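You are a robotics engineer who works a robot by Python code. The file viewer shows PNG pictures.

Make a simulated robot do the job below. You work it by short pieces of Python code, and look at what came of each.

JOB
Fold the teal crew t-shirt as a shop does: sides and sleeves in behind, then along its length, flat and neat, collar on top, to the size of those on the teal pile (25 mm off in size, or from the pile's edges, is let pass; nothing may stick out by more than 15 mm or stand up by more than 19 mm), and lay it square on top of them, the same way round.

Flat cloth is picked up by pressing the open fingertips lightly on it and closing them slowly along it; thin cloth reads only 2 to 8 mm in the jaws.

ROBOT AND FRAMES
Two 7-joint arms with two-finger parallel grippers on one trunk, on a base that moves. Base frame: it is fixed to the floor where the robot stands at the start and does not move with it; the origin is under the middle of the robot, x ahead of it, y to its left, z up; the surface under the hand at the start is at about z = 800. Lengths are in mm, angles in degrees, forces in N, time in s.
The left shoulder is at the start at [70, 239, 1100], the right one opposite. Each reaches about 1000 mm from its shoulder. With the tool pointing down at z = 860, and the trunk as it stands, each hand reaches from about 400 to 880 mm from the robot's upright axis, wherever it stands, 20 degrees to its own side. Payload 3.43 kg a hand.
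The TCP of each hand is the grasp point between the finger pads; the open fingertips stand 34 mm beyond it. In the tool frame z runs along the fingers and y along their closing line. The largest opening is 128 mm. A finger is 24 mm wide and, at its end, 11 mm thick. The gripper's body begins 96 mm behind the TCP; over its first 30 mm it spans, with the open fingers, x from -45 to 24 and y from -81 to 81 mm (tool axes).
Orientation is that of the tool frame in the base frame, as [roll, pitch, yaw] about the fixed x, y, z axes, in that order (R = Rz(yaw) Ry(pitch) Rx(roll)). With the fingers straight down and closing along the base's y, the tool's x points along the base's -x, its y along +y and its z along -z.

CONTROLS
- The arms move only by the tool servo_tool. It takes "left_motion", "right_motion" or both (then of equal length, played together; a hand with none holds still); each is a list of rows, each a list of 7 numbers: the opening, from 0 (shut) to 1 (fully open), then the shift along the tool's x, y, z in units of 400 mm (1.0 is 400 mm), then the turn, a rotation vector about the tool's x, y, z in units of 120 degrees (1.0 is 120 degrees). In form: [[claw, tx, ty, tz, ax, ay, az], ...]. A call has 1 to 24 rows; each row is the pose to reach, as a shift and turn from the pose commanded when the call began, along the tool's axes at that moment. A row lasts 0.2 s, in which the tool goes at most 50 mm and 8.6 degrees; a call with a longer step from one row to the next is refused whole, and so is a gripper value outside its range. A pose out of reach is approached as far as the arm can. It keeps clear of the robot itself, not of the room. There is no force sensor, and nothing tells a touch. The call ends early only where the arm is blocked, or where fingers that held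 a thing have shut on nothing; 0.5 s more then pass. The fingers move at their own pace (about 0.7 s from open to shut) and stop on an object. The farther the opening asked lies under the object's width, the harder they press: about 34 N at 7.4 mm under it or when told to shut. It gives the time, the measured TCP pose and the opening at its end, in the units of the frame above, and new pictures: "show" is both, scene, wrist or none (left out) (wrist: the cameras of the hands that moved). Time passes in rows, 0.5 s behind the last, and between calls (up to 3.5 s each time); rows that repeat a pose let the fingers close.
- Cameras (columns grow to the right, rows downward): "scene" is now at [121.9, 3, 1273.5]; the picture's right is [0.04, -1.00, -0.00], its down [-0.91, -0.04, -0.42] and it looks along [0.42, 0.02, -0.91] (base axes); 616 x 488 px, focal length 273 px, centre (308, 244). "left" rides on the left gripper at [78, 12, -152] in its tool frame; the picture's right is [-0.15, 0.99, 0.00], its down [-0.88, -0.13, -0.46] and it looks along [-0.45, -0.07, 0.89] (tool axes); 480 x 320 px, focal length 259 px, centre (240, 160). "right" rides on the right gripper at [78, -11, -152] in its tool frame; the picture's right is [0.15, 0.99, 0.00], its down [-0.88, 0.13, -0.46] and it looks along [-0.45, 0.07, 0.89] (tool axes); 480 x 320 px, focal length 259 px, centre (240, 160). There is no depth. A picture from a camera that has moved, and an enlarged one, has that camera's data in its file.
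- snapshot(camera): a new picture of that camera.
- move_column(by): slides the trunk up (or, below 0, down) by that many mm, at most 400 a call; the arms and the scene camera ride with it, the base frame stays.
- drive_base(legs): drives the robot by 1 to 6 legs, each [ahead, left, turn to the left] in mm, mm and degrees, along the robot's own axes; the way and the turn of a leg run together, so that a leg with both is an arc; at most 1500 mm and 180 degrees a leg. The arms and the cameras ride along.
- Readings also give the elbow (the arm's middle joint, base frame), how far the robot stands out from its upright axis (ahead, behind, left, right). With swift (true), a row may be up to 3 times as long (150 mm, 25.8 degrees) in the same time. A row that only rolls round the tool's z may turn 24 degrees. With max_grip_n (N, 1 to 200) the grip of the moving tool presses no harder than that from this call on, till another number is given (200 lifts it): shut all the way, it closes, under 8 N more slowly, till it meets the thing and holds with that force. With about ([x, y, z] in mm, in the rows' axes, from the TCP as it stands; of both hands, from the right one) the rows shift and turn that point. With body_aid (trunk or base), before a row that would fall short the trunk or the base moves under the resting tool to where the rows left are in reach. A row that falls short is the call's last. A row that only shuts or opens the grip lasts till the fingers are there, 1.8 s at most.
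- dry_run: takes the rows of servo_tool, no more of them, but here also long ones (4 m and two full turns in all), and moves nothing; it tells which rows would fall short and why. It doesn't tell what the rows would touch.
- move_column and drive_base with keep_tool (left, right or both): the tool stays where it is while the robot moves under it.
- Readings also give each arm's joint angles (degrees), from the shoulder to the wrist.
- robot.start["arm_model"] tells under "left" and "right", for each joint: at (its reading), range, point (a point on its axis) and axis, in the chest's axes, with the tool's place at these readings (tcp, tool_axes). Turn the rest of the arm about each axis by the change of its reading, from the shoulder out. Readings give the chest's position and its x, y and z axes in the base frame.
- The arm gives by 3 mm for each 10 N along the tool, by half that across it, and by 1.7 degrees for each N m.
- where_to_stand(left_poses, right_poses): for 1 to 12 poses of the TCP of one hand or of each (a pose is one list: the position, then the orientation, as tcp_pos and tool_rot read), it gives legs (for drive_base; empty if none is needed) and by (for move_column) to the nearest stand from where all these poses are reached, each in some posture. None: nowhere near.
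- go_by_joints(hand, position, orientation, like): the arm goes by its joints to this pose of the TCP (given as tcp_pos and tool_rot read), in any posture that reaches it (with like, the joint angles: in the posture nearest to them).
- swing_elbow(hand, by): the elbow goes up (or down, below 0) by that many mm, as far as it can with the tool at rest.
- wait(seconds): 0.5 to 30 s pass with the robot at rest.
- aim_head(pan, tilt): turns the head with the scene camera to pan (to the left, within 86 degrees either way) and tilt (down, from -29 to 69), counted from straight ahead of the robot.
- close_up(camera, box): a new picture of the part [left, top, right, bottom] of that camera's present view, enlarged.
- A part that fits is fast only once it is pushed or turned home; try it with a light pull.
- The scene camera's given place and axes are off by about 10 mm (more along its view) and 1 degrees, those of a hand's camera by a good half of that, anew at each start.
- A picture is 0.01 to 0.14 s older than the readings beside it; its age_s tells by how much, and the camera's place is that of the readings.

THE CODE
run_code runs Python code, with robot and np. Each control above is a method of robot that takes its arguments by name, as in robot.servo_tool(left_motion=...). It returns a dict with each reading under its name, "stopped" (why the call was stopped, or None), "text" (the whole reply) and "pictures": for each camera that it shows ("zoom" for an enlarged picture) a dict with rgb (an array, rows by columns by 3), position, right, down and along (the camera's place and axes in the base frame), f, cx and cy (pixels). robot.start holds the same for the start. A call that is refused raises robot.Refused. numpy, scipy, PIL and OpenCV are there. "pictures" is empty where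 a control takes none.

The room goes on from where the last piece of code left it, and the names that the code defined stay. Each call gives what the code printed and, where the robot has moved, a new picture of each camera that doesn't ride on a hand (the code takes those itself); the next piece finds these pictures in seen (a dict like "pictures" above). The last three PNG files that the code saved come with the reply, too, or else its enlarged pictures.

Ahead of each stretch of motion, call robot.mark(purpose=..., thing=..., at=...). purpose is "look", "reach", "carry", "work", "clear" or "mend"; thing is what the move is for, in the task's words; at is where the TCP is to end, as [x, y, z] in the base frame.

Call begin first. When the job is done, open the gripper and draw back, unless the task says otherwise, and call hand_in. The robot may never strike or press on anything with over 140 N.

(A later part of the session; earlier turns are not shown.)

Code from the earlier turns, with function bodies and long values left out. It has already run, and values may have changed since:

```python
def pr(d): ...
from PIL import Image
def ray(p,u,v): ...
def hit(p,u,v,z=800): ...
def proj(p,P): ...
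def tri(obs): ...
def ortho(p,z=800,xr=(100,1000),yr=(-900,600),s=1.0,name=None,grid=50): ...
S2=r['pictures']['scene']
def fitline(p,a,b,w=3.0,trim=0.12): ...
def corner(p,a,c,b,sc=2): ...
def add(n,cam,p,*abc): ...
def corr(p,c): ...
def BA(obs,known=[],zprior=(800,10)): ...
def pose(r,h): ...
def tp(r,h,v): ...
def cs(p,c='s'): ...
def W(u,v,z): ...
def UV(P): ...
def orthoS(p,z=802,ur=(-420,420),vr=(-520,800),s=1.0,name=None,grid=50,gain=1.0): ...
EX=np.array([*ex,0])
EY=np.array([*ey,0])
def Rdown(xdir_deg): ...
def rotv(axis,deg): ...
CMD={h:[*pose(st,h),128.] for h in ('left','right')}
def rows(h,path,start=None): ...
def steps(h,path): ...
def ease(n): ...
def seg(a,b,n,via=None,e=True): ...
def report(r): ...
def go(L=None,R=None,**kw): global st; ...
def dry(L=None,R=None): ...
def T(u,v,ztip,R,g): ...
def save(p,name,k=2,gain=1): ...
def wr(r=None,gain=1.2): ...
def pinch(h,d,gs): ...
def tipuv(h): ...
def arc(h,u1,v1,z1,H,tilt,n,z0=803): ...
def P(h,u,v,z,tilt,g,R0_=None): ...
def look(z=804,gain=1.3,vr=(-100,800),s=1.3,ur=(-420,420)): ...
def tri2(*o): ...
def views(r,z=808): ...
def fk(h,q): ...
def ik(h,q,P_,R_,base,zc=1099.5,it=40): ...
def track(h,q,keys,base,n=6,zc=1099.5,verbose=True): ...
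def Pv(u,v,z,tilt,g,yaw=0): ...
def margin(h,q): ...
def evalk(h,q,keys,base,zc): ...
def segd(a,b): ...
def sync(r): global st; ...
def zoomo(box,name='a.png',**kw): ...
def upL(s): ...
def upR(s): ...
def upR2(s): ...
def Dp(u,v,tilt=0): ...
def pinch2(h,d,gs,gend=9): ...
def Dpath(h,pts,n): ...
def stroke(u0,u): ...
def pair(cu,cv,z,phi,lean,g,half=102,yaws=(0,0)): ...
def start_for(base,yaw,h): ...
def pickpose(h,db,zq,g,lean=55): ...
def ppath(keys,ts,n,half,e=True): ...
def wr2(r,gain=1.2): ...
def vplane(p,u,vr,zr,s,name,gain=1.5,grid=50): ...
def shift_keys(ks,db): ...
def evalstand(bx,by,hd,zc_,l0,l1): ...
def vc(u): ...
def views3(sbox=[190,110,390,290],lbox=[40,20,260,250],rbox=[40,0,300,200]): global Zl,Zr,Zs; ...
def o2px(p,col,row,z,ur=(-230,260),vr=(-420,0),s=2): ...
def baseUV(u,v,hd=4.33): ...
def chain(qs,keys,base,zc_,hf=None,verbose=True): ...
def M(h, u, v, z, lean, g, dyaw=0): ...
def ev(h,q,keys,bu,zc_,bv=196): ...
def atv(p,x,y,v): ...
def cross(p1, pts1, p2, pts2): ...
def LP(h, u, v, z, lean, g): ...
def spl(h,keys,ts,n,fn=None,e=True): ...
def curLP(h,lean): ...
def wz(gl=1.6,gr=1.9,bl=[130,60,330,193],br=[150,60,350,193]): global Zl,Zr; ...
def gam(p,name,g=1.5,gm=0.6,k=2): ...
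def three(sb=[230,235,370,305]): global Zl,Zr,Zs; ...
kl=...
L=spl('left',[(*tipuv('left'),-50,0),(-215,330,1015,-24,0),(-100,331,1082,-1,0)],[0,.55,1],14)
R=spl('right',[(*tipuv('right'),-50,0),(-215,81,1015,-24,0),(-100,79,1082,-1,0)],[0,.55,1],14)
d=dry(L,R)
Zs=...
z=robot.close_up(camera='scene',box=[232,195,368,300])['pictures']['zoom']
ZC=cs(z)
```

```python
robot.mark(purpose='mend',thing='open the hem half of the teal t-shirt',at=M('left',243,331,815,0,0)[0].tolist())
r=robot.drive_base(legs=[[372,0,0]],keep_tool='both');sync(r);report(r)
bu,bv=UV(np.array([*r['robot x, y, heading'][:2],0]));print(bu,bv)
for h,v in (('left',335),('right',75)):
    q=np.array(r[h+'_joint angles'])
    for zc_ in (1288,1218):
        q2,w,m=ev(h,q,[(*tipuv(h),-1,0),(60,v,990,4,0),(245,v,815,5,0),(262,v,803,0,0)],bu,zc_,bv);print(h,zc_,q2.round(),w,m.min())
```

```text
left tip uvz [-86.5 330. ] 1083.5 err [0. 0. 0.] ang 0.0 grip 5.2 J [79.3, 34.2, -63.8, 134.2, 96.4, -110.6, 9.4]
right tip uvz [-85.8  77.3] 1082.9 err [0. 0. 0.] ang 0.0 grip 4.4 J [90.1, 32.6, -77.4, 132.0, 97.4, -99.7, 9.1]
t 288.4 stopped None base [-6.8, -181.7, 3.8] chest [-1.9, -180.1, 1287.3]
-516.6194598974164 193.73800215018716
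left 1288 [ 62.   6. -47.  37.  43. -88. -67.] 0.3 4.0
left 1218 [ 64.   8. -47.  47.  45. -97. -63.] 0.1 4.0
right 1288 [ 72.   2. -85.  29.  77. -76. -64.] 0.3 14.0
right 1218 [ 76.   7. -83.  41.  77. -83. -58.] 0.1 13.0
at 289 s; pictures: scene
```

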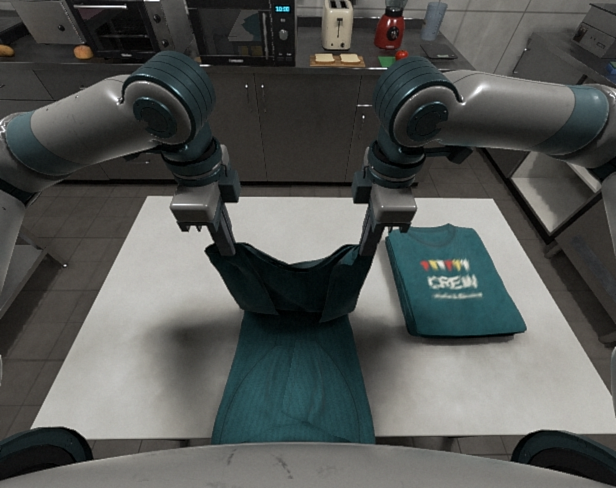

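```python
L=spl('left',[(*tipuv('left'),-1,0),(10,332,1045,2,0),(130,333,940,5,0),(243,333,828,7,0)],[0,.25,.62,1],18)
R=spl('right',[(*tipuv('right'),-1,0),(10,71,1045,2,0),(130,68,940,5,0),(243,67,828,7,0)],[0,.25,.62,1],18)
print(steps('left',L),steps('right',R));d=dry(L,R)
def sview(box,ur,vr,z=808,s=2,gain=1.7,grid=20):
    global Zs
    p=robot.close_up(camera='scene',box=box)['pictures']['zoom'];gam(p,'z.png',1.6,0.8);Zs=cs(p)
    orthoS(Zs,z=z,ur=ur,vr=vr,s=s,name='a.png',gain=gain,grid=grid)
if 'every row' in d['text']:
    r=go(L,R)
    sview([190,190,410,450],(-380,320),(10,410),s=1.7,grid=50)
```

```text
(np.float64(33.9), np.float64(0.7)) (np.float64(33.9), np.float64(0.7))
every row is in reach
left tip uvz [244.5 332.5] 827.1 err [ 1.4 -0.3 -0.8] ang 0.3 grip 5.2 J [74.0, 9.7, -85.4, 38.1, 82.1, -84.4, -61.0]
right tip uvz [245.2  67.6] 827.3 err [ 2.2  0.8 -0.7] ang 0.3 grip 4.4 J [74.2, 4.3, -84.6, 31.1, 81.3, -84.8, -64.1]
t 293.4 stopped None base [-7.0, -181.8, 3.8] chest [0.3, -179.9, 1286.8]
at 294 s; pictures: scene, z.png, a.png
```

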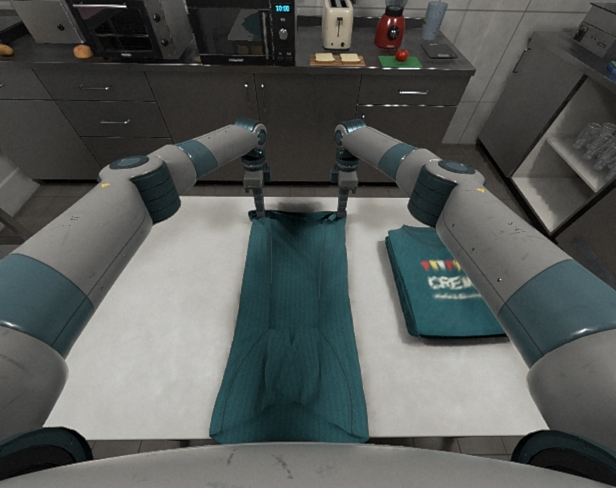

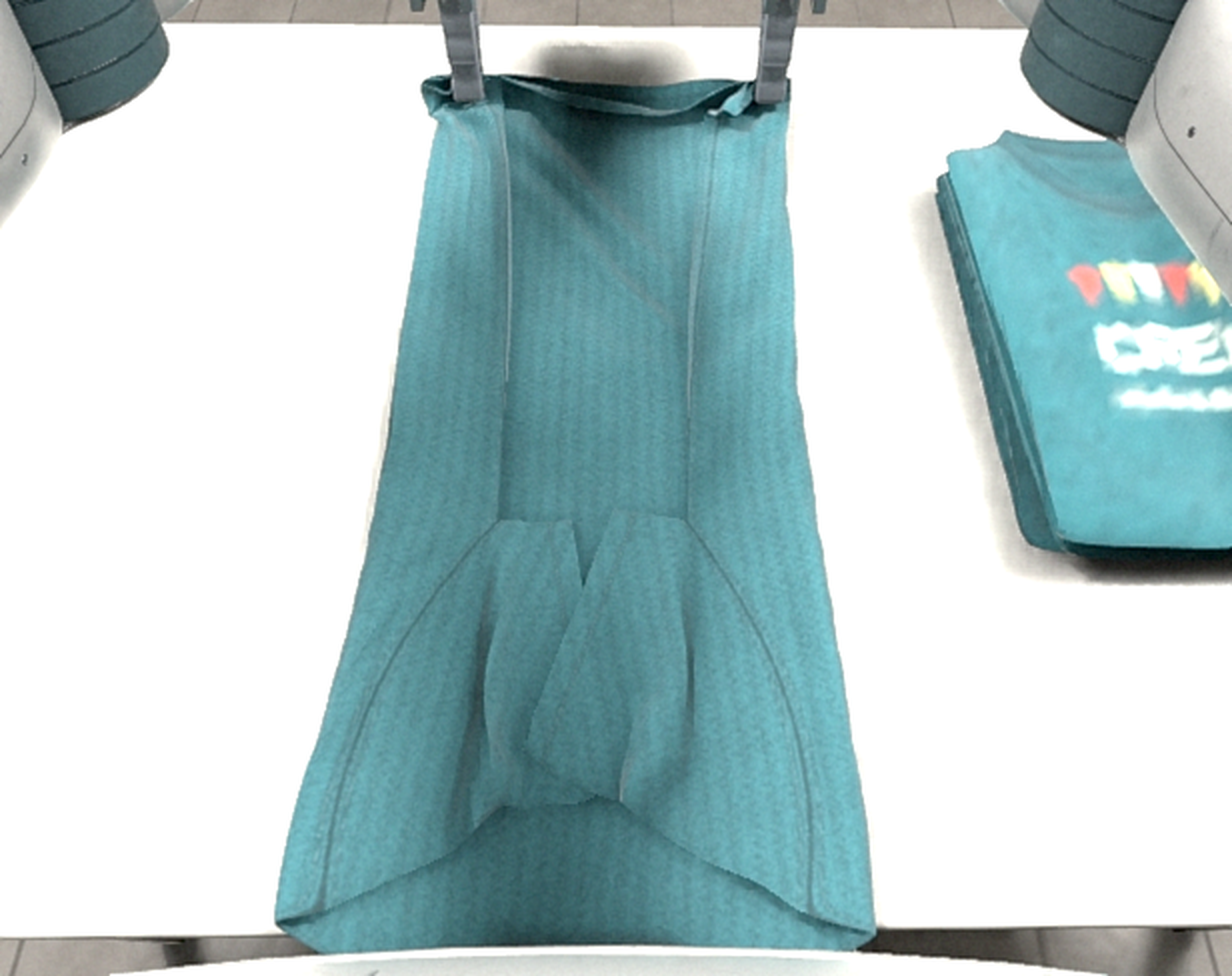

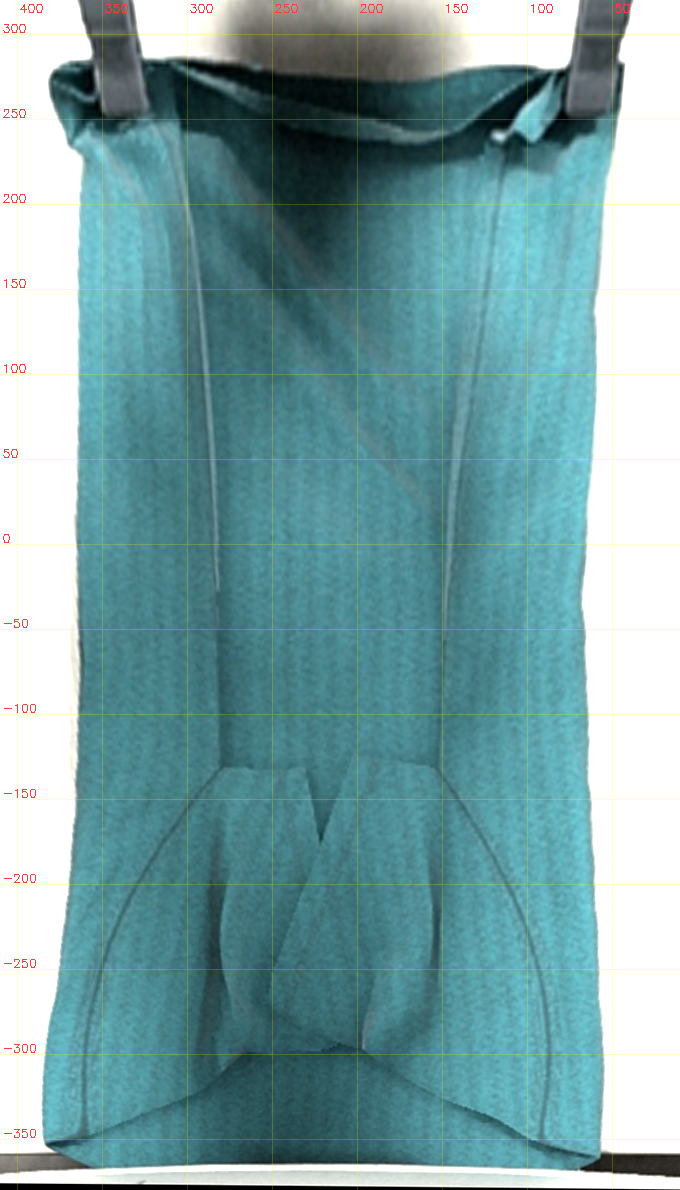

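```python
ks=[(249,819,7,0),(255,811,6,0),(257,809,5,0),(262,809,4,16),(268,809,2,24),(277,809,0,24),(286,810,-3,22),(293,816,-5,22),(292,834,-5,26),(283,856,-3,32),(272,870,-1,36)]
L=[M('left',u,333,z,l,g) for u,z,l,g in ks];R=[M('right',u,67,z-1,l,g) for u,z,l,g in ks]
print(steps('left',L),steps('right',R));d=dry(L,R)
```

```text
(np.float64(23.4), np.float64(3.0)) (np.float64(23.4), np.float64(3.0))
every row is in reach
at 294 s; pictures: scene
```

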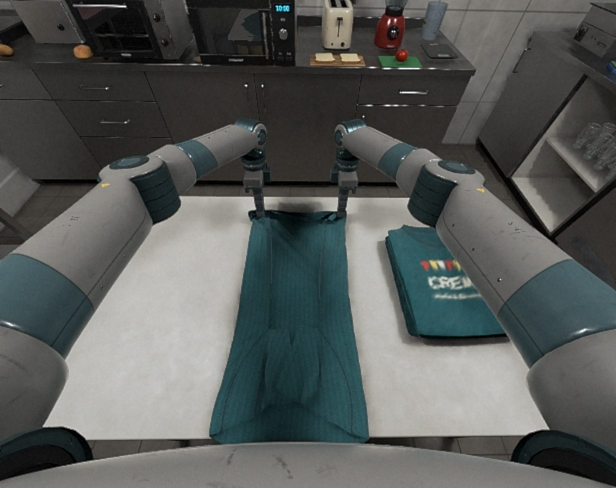

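```python
robot.mark(purpose='clear',thing='hem of the teal t-shirt',at=L[-1][0].tolist())
r=go(L,R,show='wrist')
sview([190,190,410,450],(-380,330),(10,410),s=1.7,grid=50)
a=orthoS(cs(r['pictures']['left'],'l'),z=808,ur=(140,340),vr=(200,400),s=3,grid=20,gain=1.3);b=orthoS(cs(r['pictures']['right'],'r'),z=808,ur=(140,340),vr=(0,200),s=3,grid=20,gain=1.5)
Image.fromarray(np.hstack([a,b])).save('b.png');PL,PR=cs(r['pictures']['left'],'l'),cs(r['pictures']['right'],'r')
```

```text
left tip uvz [273.4 333.1] 869.7 err [ 1.4  0.1 -0.3] ang 0.2 grip 36.3 J [76.8, 13.6, -84.9, 47.6, 78.3, -81.8, -55.1]
right tip uvz [273.2  67.5] 868.4 err [ 1.3  0.6 -0.6] ang 0.2 grip 35.9 J [77.3, 9.6, -86.3, 43.6, 79.6, -81.0, -56.4]
t 297.0 stopped None base [-6.9, -181.8, 3.8] chest [0.4, -180.0, 1286.6]
at 297 s; pictures: scene, z.png, a.png, b.png
```

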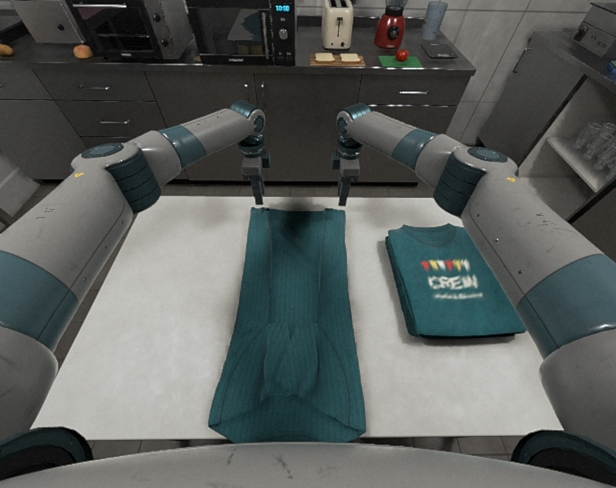

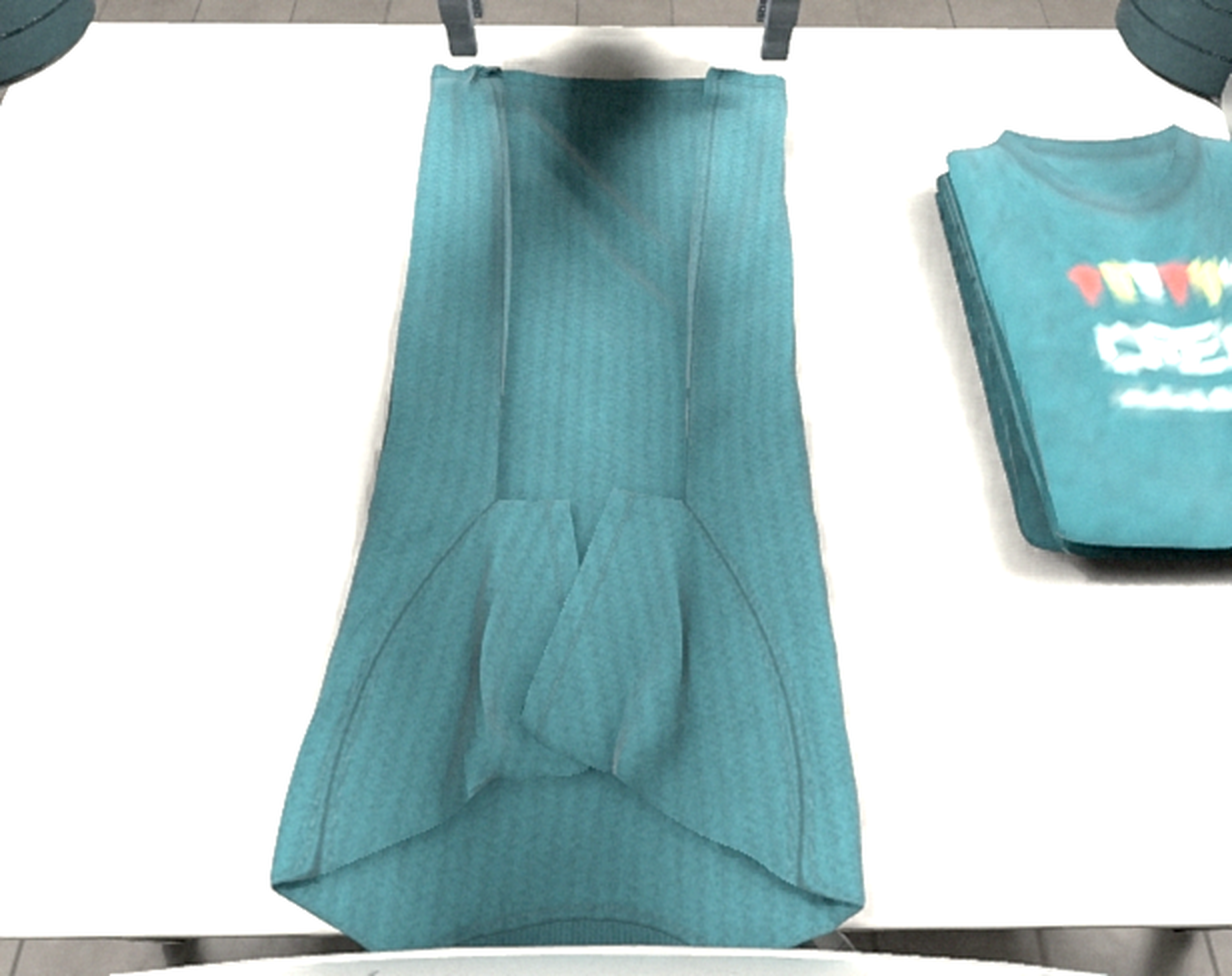

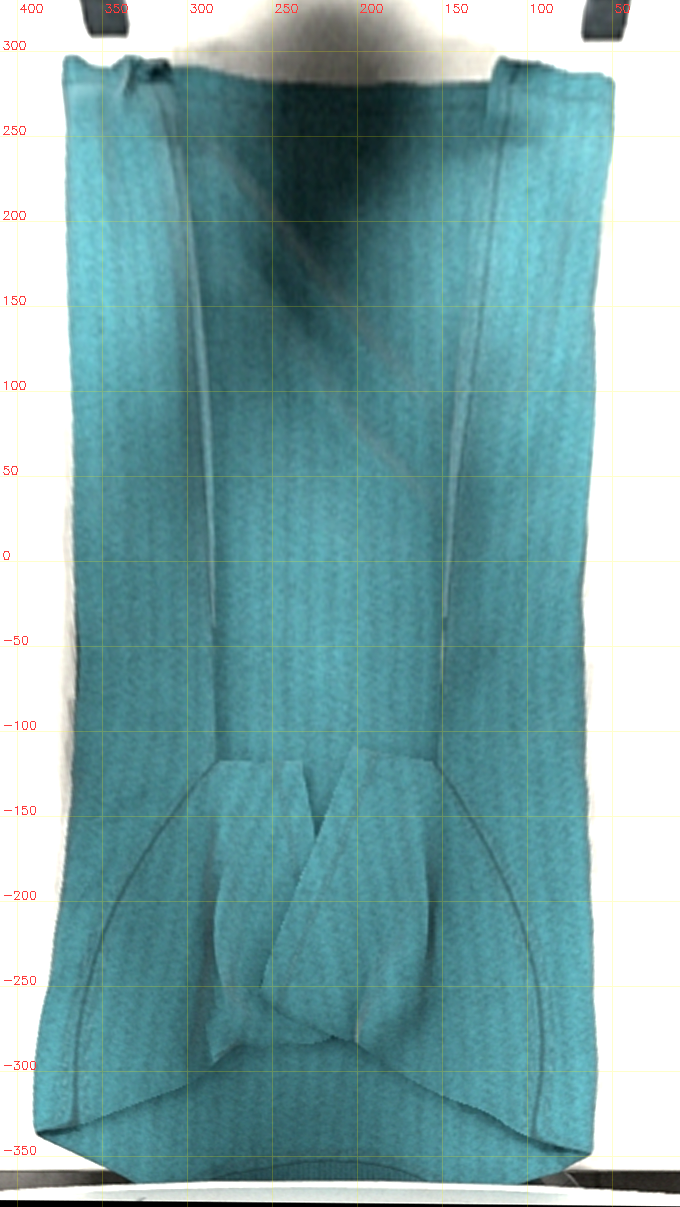

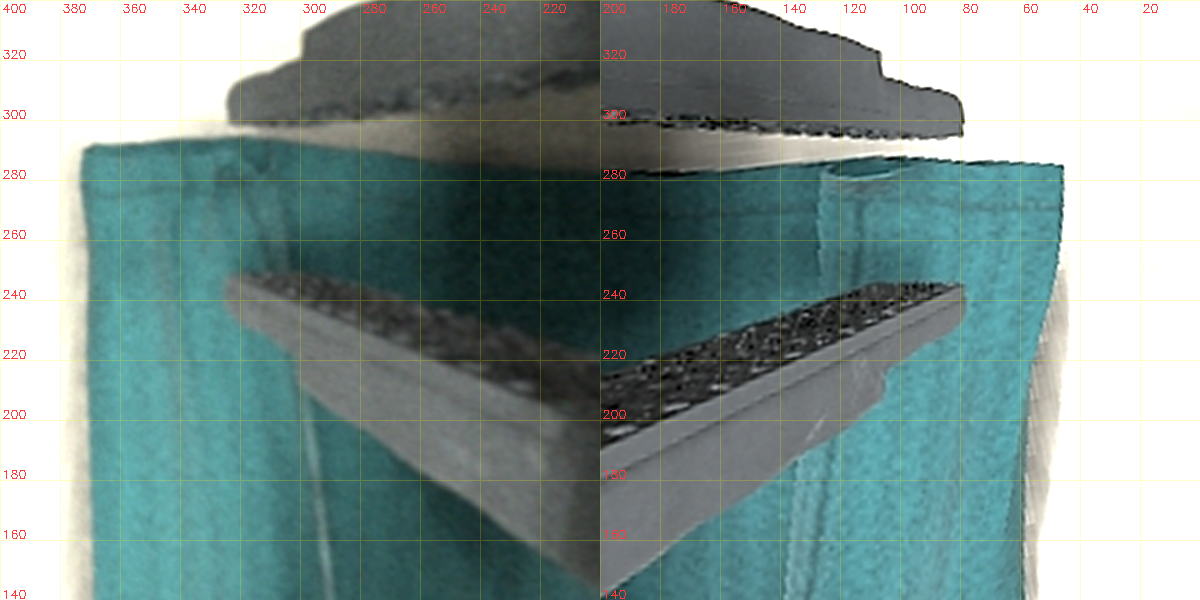

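```python
a=robot.close_up(camera='left',box=[170,60,330,190])['pictures']['zoom'];gam(a,'a.png',1.5,0.8);Zl=cs(a,'l')
b=robot.close_up(camera='right',box=[160,60,320,190])['pictures']['zoom'];gam(b,'b.png',1.6,0.8);Zr=cs(b,'r')
z=robot.close_up(camera='scene',box=[242,195,352,265])['pictures']['zoom'];gam(z,'z.png',1.7,0.8);Zs=cs(z)
```

```text
at 297 s; pictures: a.png, b.png, z.png
```

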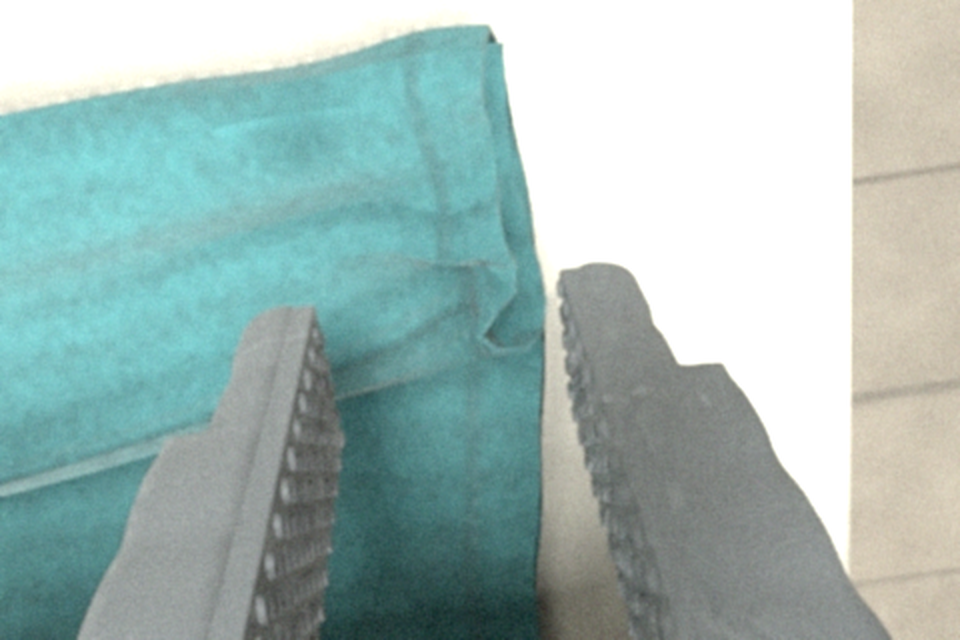

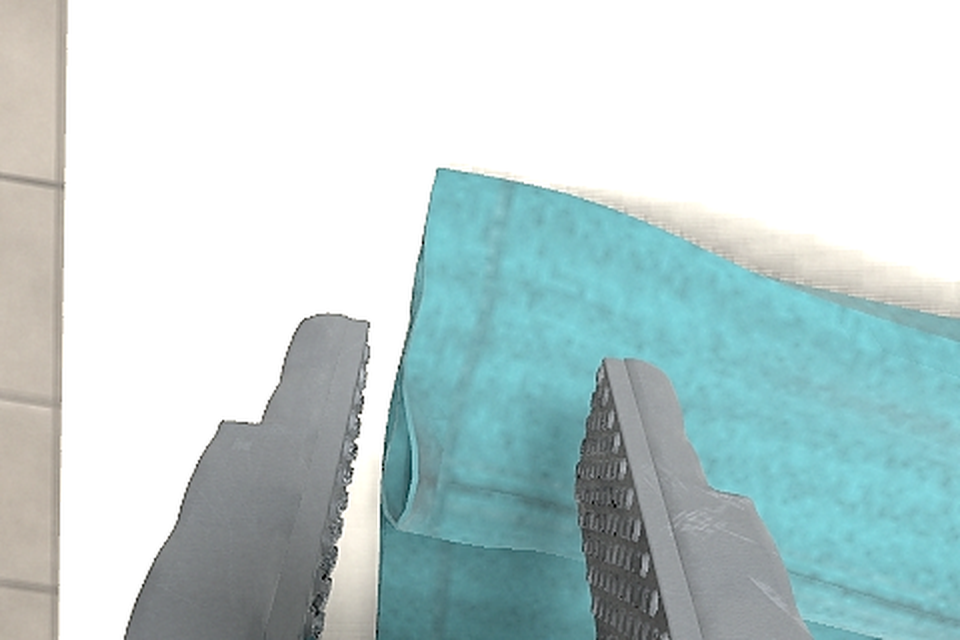

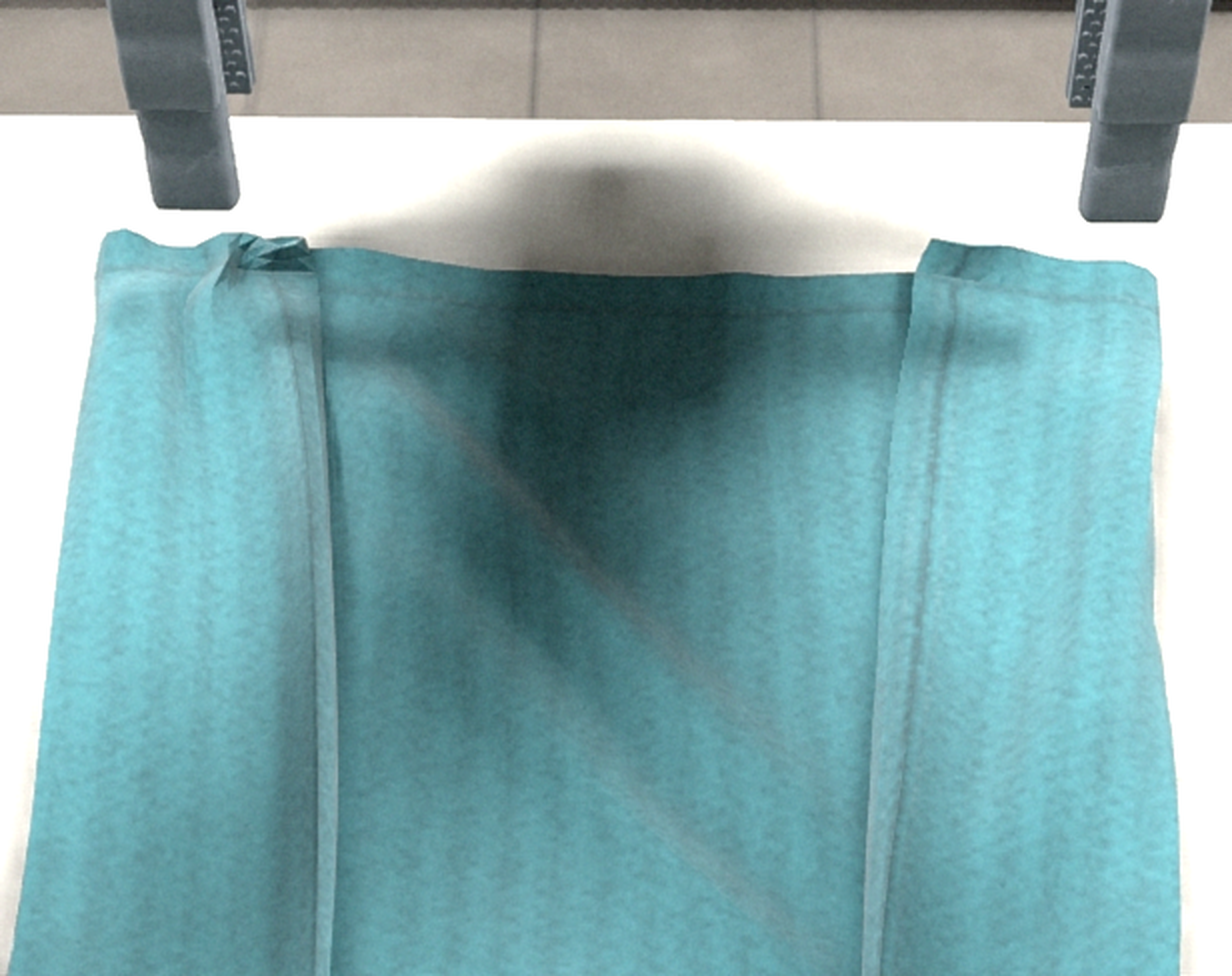

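```python
def N(h,u,v,z,g,yaw=0,roll=0,pitch=0):
    # vertical hand; yaw 0 closes along v with the camera on +u; roll>0: fingers point +v; pitch<0: fingers point +u
    return T(u,v,z,rotv(EX,roll)@rotv(EY,pitch)@Rdown(yaw),g)
L=spl('left',[(*tipuv('left'),36,90),(262,325,866,33,45),(250,314,840,30,3)],[0,.5,1],16,N)
R=spl('right',[(*tipuv('right'),36,-90),(95,130,890,33,-48),(0,262,870,31,-12),(-10,296,840,30,1)],[0,.45,.8,1],16,N)
print(steps('left',L),steps('right',R));d=dry(L,R)
def worth(r,bl,br,z=808,s=3):
    global PL,PR
    PL=cs(robot.snapshot(camera='left')['pictures']['left'],'l');PR=cs(robot.snapshot(camera='right')['pictures']['right'],'r')
    a=orthoS(PL,z=z,ur=bl[0],vr=bl[1],s=s,grid=20,gain=1.3);b=orthoS(PR,z=z,ur=br[0],vr=br[1],s=s,grid=20,gain=1.5)
    Image.fromarray(np.hstack([a,b])).save('b.png')
if 'every row' in d['text']:
    robot.mark(purpose='mend',thing='left side flap of the teal t-shirt',at=L[-1][0].tolist())
    r=go(L,R)
    worth(r,((130,330),(210,410)),((-130,70),(190,390)))
```

```text
(np.float64(4.8), np.float64(7.5)) (np.float64(45.5), np.float64(9.3))
every row is in reach
Traceback (most recent call last):
  File "code133", line 14, in <module>
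    r=go(L,R)
  File "code8", line 35, in go
    r=robot.servo_tool(**a,**kw);st=r
Refused: row 9 steps farther than a row can; nothing moved
at 297 s; pictures: scene
```

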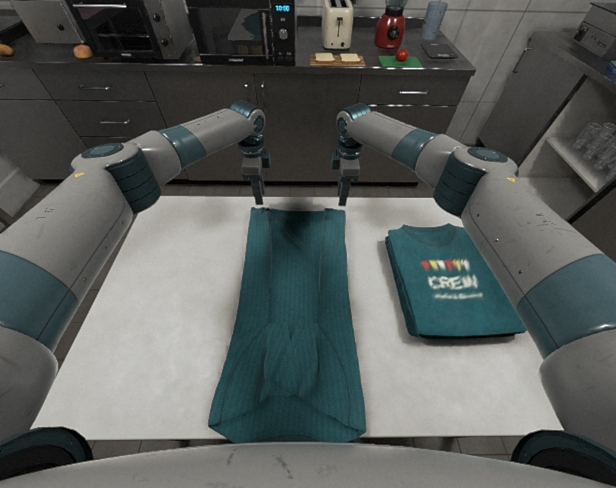

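```python
L=spl('left',[(*tipuv('left'),36,90),(262,325,866,33,45),(250,314,840,30,3)],[0,.5,1],17,N)
R=spl('right',[(*tipuv('right'),36,-90),(95,130,890,33,-49),(0,262,870,31,-17),(-10,296,840,30,1)],[0,.45,.8,1],17,N)
print(steps('left',L),steps('right',R));d=dry(L,R)
def ok(L=None,R=None):
    s=[steps(h,p) for h,p in (('left',L),('right',R)) if p];print(s)
    return all(a<=50 and b<=8.6 for a,b in s) and 'every row' in dry(L,R)['text']
if ok(L,R):
    robot.mark(purpose='mend',thing='left side flap of the teal t-shirt',at=L[-1][0].tolist())
    r=go(L,R)
    worth(r,((130,330),(210,410)),((-130,70),(190,390)))
```

```text
(np.float64(4.5), np.float64(7.0)) (np.float64(43.6), np.float64(7.4))
every row is in reach
[(np.float64(4.5), np.float64(7.0)), (np.float64(43.6), np.float64(7.4))]
every row is in reach
left tip uvz [251.  314.7] 839.5 err [ 1.   0.8 -0.5] ang 0.1 grip 30.3 J [75.7, 13.3, -89.4, 50.5, 80.7, -79.0, -138.2]
right tip uvz [ -8.9 296.4] 840.1 err [1.1 0.6 0.1] ang 0.3 grip 30.0 J [75.1, 2.4, -98.9, 92.5, 74.3, -81.5, -89.1]
t 301.5 stopped None base [-6.9, -181.8, 3.8] chest [-0.4, -179.3, 1286.7]
at 301 s; pictures: scene, b.png
```

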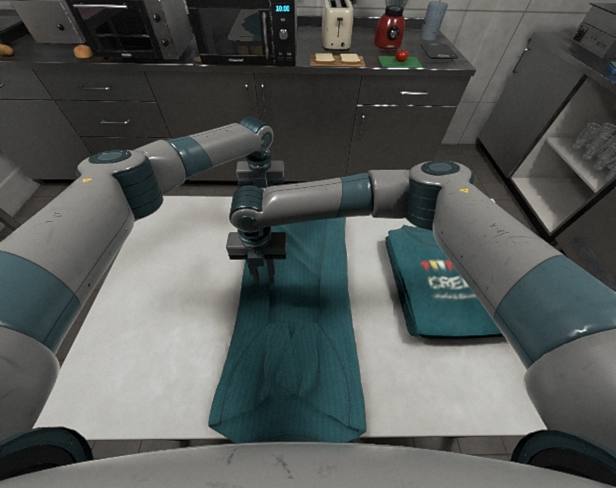

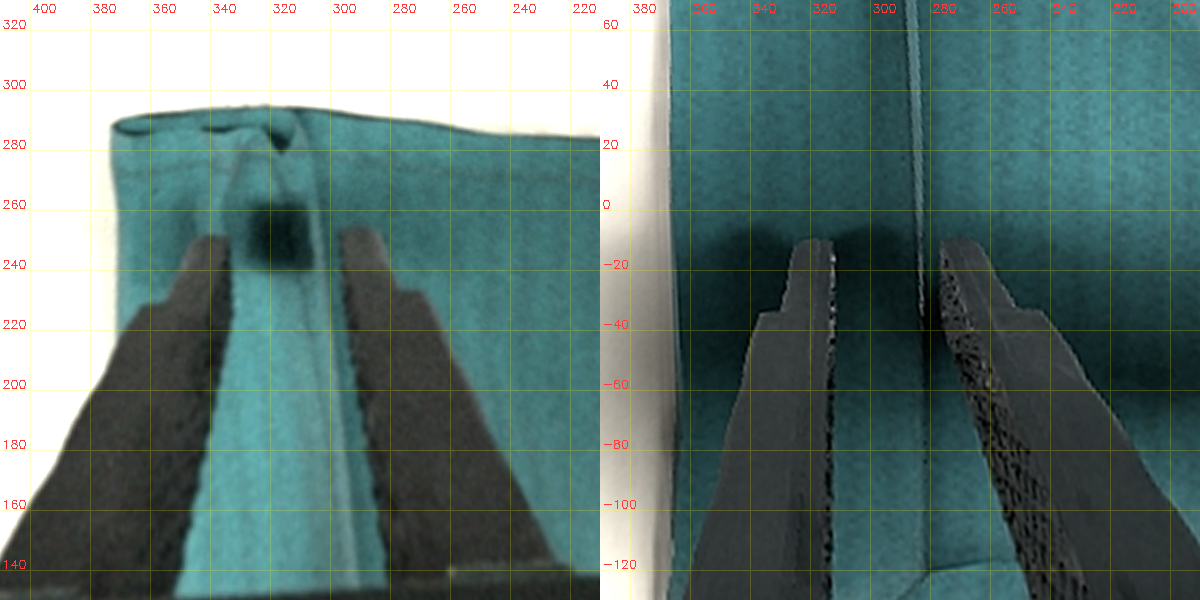

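```python
def pinchN(h,u,vin,z,sg,gs,yaw=0):
    # inner pad stays at vin; sg=+1: the outer finger is on the +v side
    return [N(h,u,vin+sg*max(g,4)/2,z,g,yaw) for g in gs]
gs=[26,22,18,14,0,0,0,0]
L=seg(CMD['left'],N('left',249,311.5,806.3,30,3),5)+pinchN('left',249,296.5,806.3,1,gs,3)
R=seg(CMD['right'],N('right',-11,292,805.3,30,1),5)+pinchN('right',-11,277,805.3,1,gs,1)
if ok(L,R):
    r=go(L,R,max_grip_n=10);wz(1.4,1.6,[150,70,330,190],[150,70,330,190])
```

```text
[(np.float64(9.2), np.float64(0.0)), (np.float64(9.5), np.float64(0.0))]
every row is in reach
left tip uvz [250.5 299. ] 805.8 err [ 1.5  0.6 -0.5] ang 0.1 grip 2.2 J [73.0, 10.0, -89.0, 45.3, 79.2, -76.7, -139.8]
right tip uvz [-10.1 279.3] 806.5 err [0.9 0.2 1.2] ang 0.3 grip 3.0 J [72.5, 4.3, -100.7, 92.5, 71.4, -79.1, -90.4]
t 305.2 stopped None base [-6.9, -181.8, 3.8] chest [-0.8, -179.6, 1286.7]
at 305 s; pictures: scene, a.png, b.png
```

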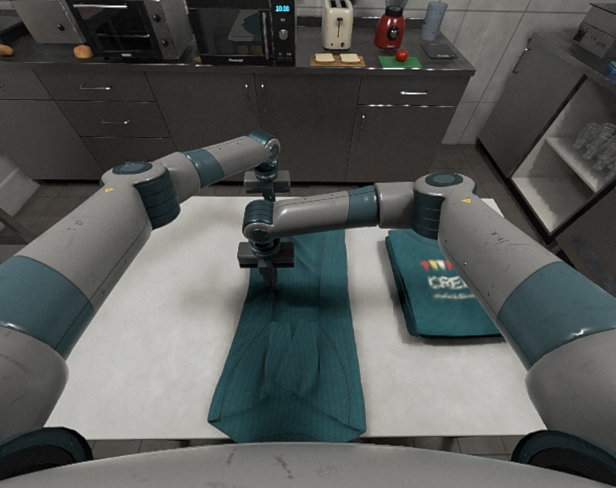

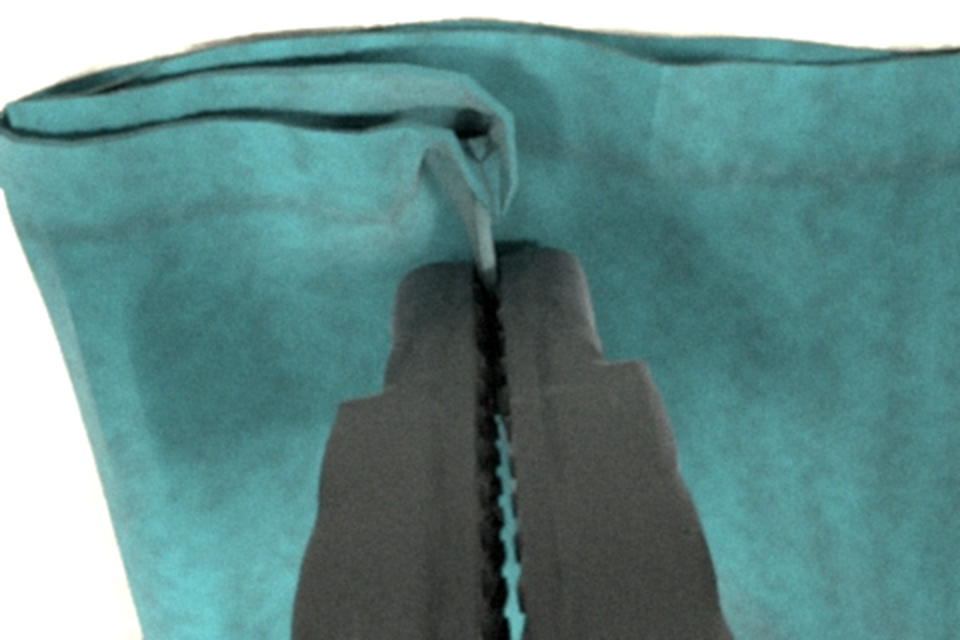

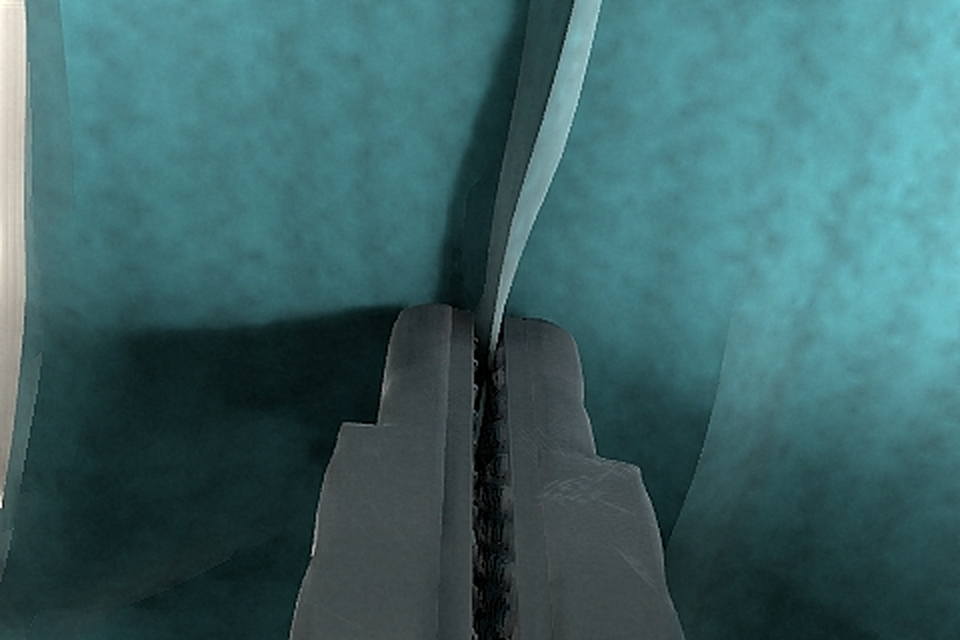

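```python
L=spl('left',[(*tipuv('left'),0,3),(247,290,835,0,2),(244,266,842,0,1),(242,247,816,0,0)],[0,.28,.62,1],10,N)
R=spl('right',[(*tipuv('right'),0,1),(-12,275,832,0,1),(-14,263,838,0,0),(-15,251,816,0,0)],[0,.28,.62,1],10,N)
if ok(L,R):
    robot.mark(purpose='mend',thing='draw the left side flap in',at=L[-1][0].tolist())
    r=go(L,R)
    worth(r,((100,330),(100,400)),((-150,80),(100,400)),s=2.4)
    sview([190,190,410,450],(-380,330),(10,410),s=1.7,grid=50)
```

```text
[(np.float64(11.1), np.float64(0.4)), (np.float64(9.5), np.float64(0.6))]
every row is in reach
left tip uvz [243.4 247.5] 816.5 err [1.3 0.6 0.5] ang 0.3 grip 2.2 J [74.0, 5.8, -90.4, 45.1, 79.7, -77.1, -138.5]
right tip uvz [-13.5 250.6] 816.3 err [ 1.6 -0.4  0.3] ang 0.2 grip 2.6 J [73.1, 8.3, -100.2, 97.2, 71.4, -79.9, -88.7]
t 307.6 stopped None base [-6.9, -181.8, 3.8] chest [-0.3, -180.0, 1287.2]
at 308 s; pictures: scene, b.png, z.png, a.png
```

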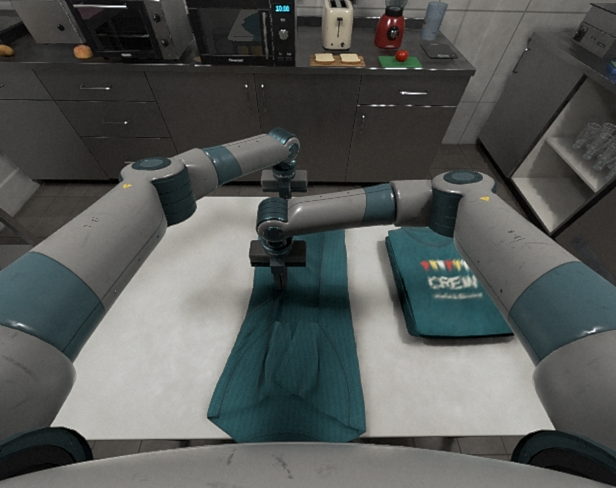

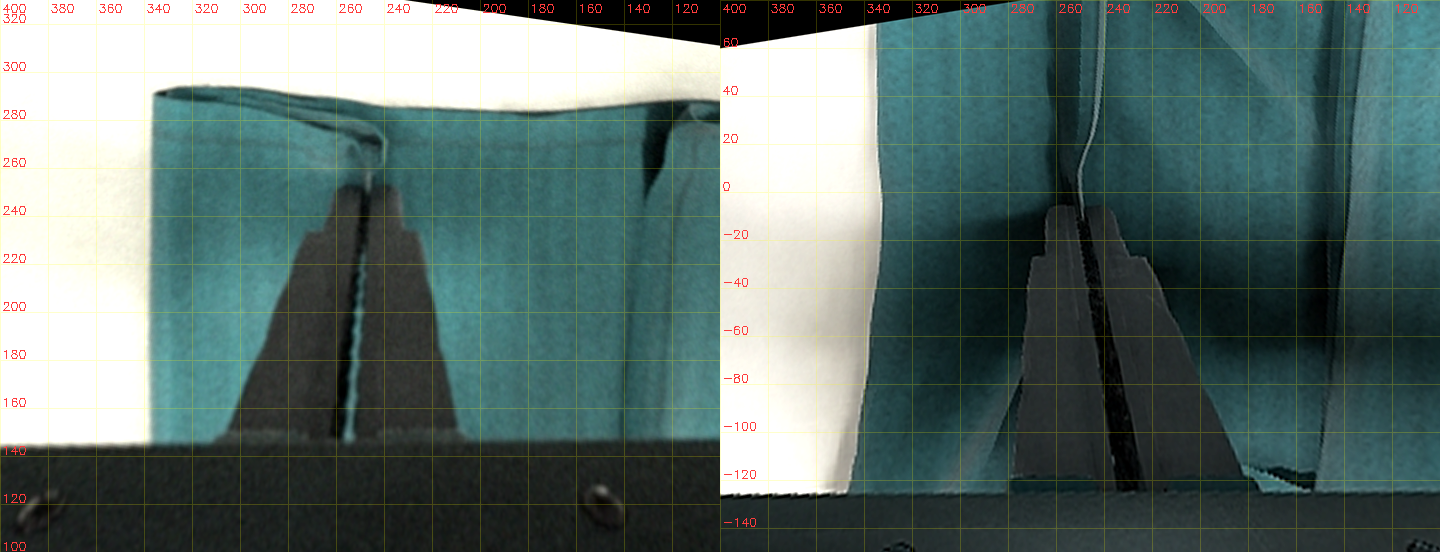

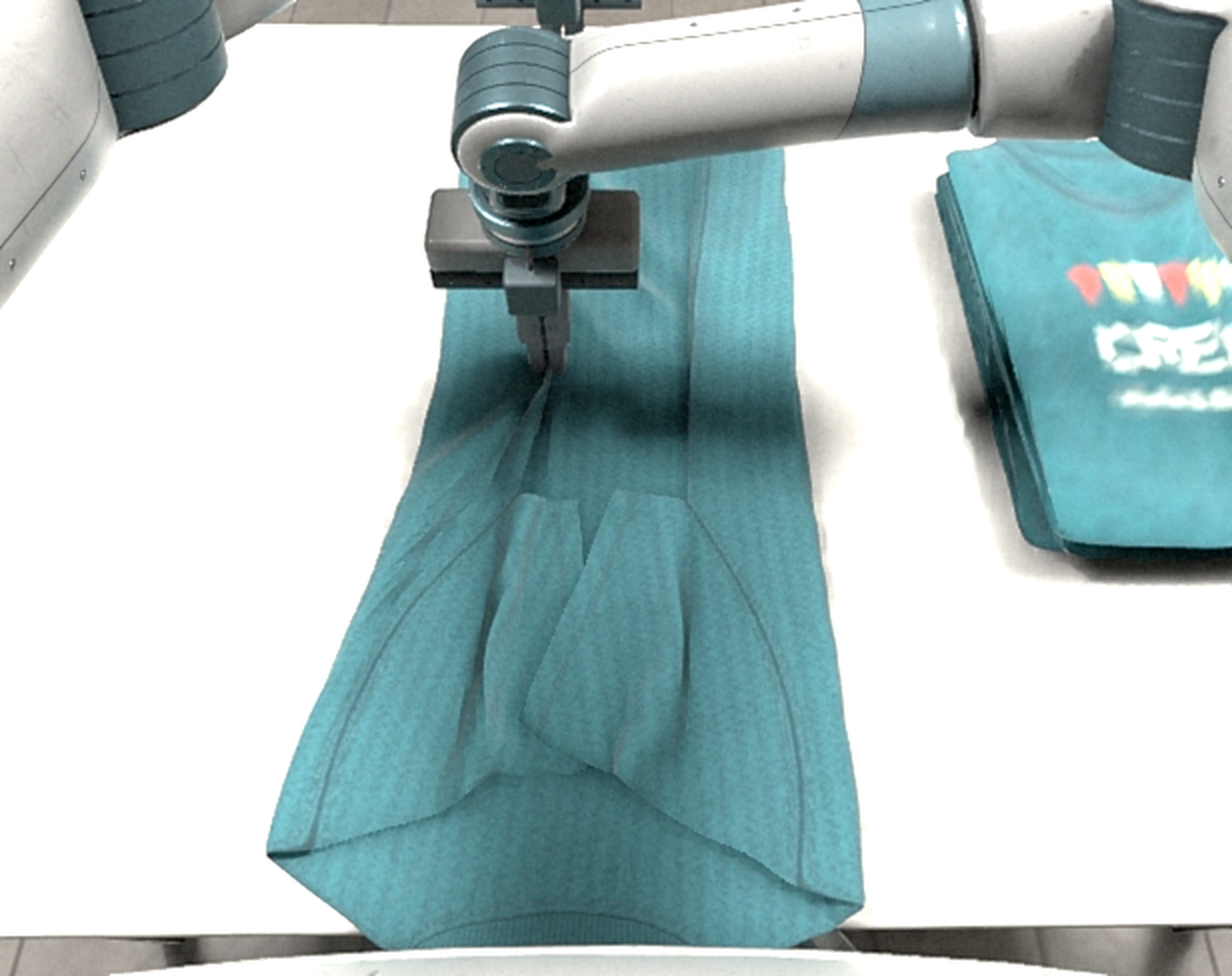

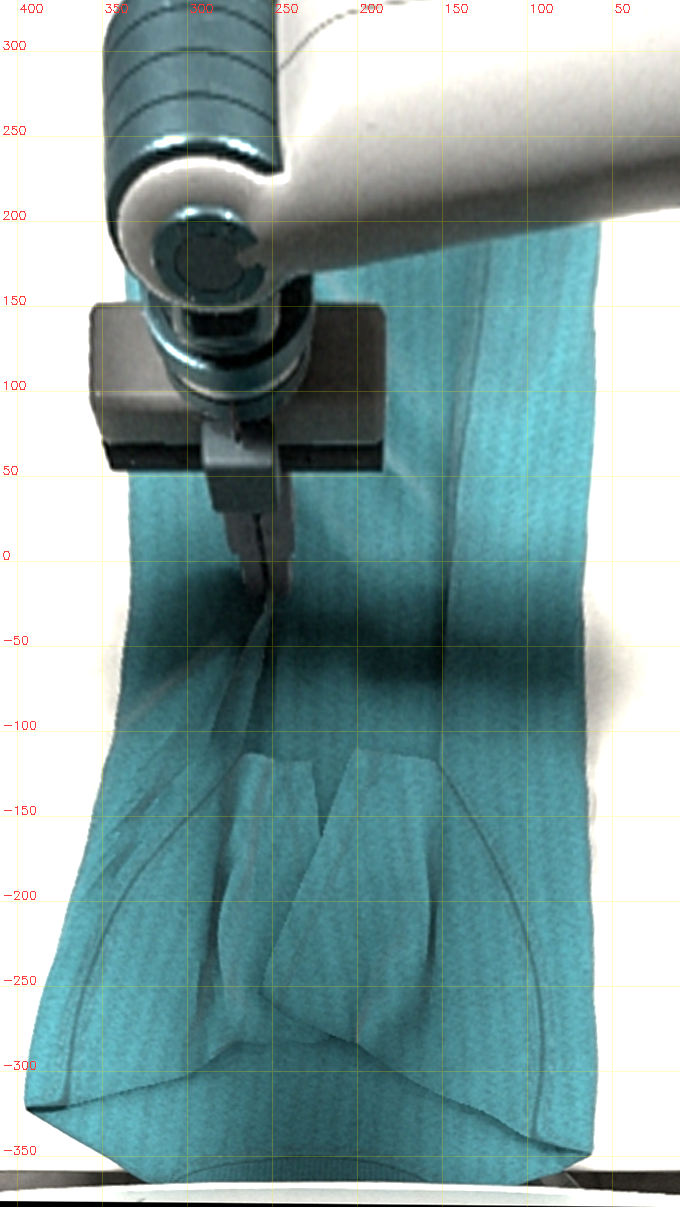

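```python
L=[N('left',242,247,811,0,0),N('left',242,242,810,14,0),N('left',242,238,812,22,0),N('left',242,234,824,26,0),N('left',240,236,846,28,0)]
R=[N('right',-15,253,811,0,0),N('right',-15,248,810,14,0),N('right',-15,244,812,22,0),N('right',-15,240,824,26,0),N('right',-15,228,846,28,0)]
L+=spl('left',[(240,236,846,28,0),(205,290,882,30,0),(100,318,890,30,0),(5,262,885,30,0),(-10,170,866,30,-1),(-10,139,840,30,-2)],[0,.2,.42,.64,.86,1],19,N,e=False)
R+=spl('right',[(-15,228,846,28,0),(0,120,882,30,0),(100,62,890,30,0),(205,70,885,30,-2),(246,104,864,30,-4),(250,117,840,30,-4)],[0,.22,.44,.66,.87,1],19,N,e=False)
if ok(L,R):
    robot.mark(purpose='mend',thing='right side flap of the teal t-shirt',at=R[-1][0].tolist())
    r=go(L,R)
    worth(r,((-140,80),(40,360)),((110,330),(10,330)),s=2.4)
```

```text
[(np.float64(30.8), np.float64(0.4)), (np.float64(32.8), np.float64(0.6))]
every row is in reach
left tip uvz [ -8.5 138.5] 839.8 err [ 1.5 -0.4 -0.2] ang 0.1 grip 29.2 J [71.7, 10.5, -94.8, 99.3, 70.6, -85.1, -90.7]
right tip uvz [251.8 117.6] 840.2 err [1.8 0.7 0.2] ang 0.1 grip 28.9 J [77.0, 5.4, -93.3, 43.3, 84.2, -77.4, -137.9]
t 313.7 stopped None base [-6.9, -181.8, 3.8] chest [-0.3, -180.4, 1288.0]
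at 314 s; pictures: scene, b.png
```

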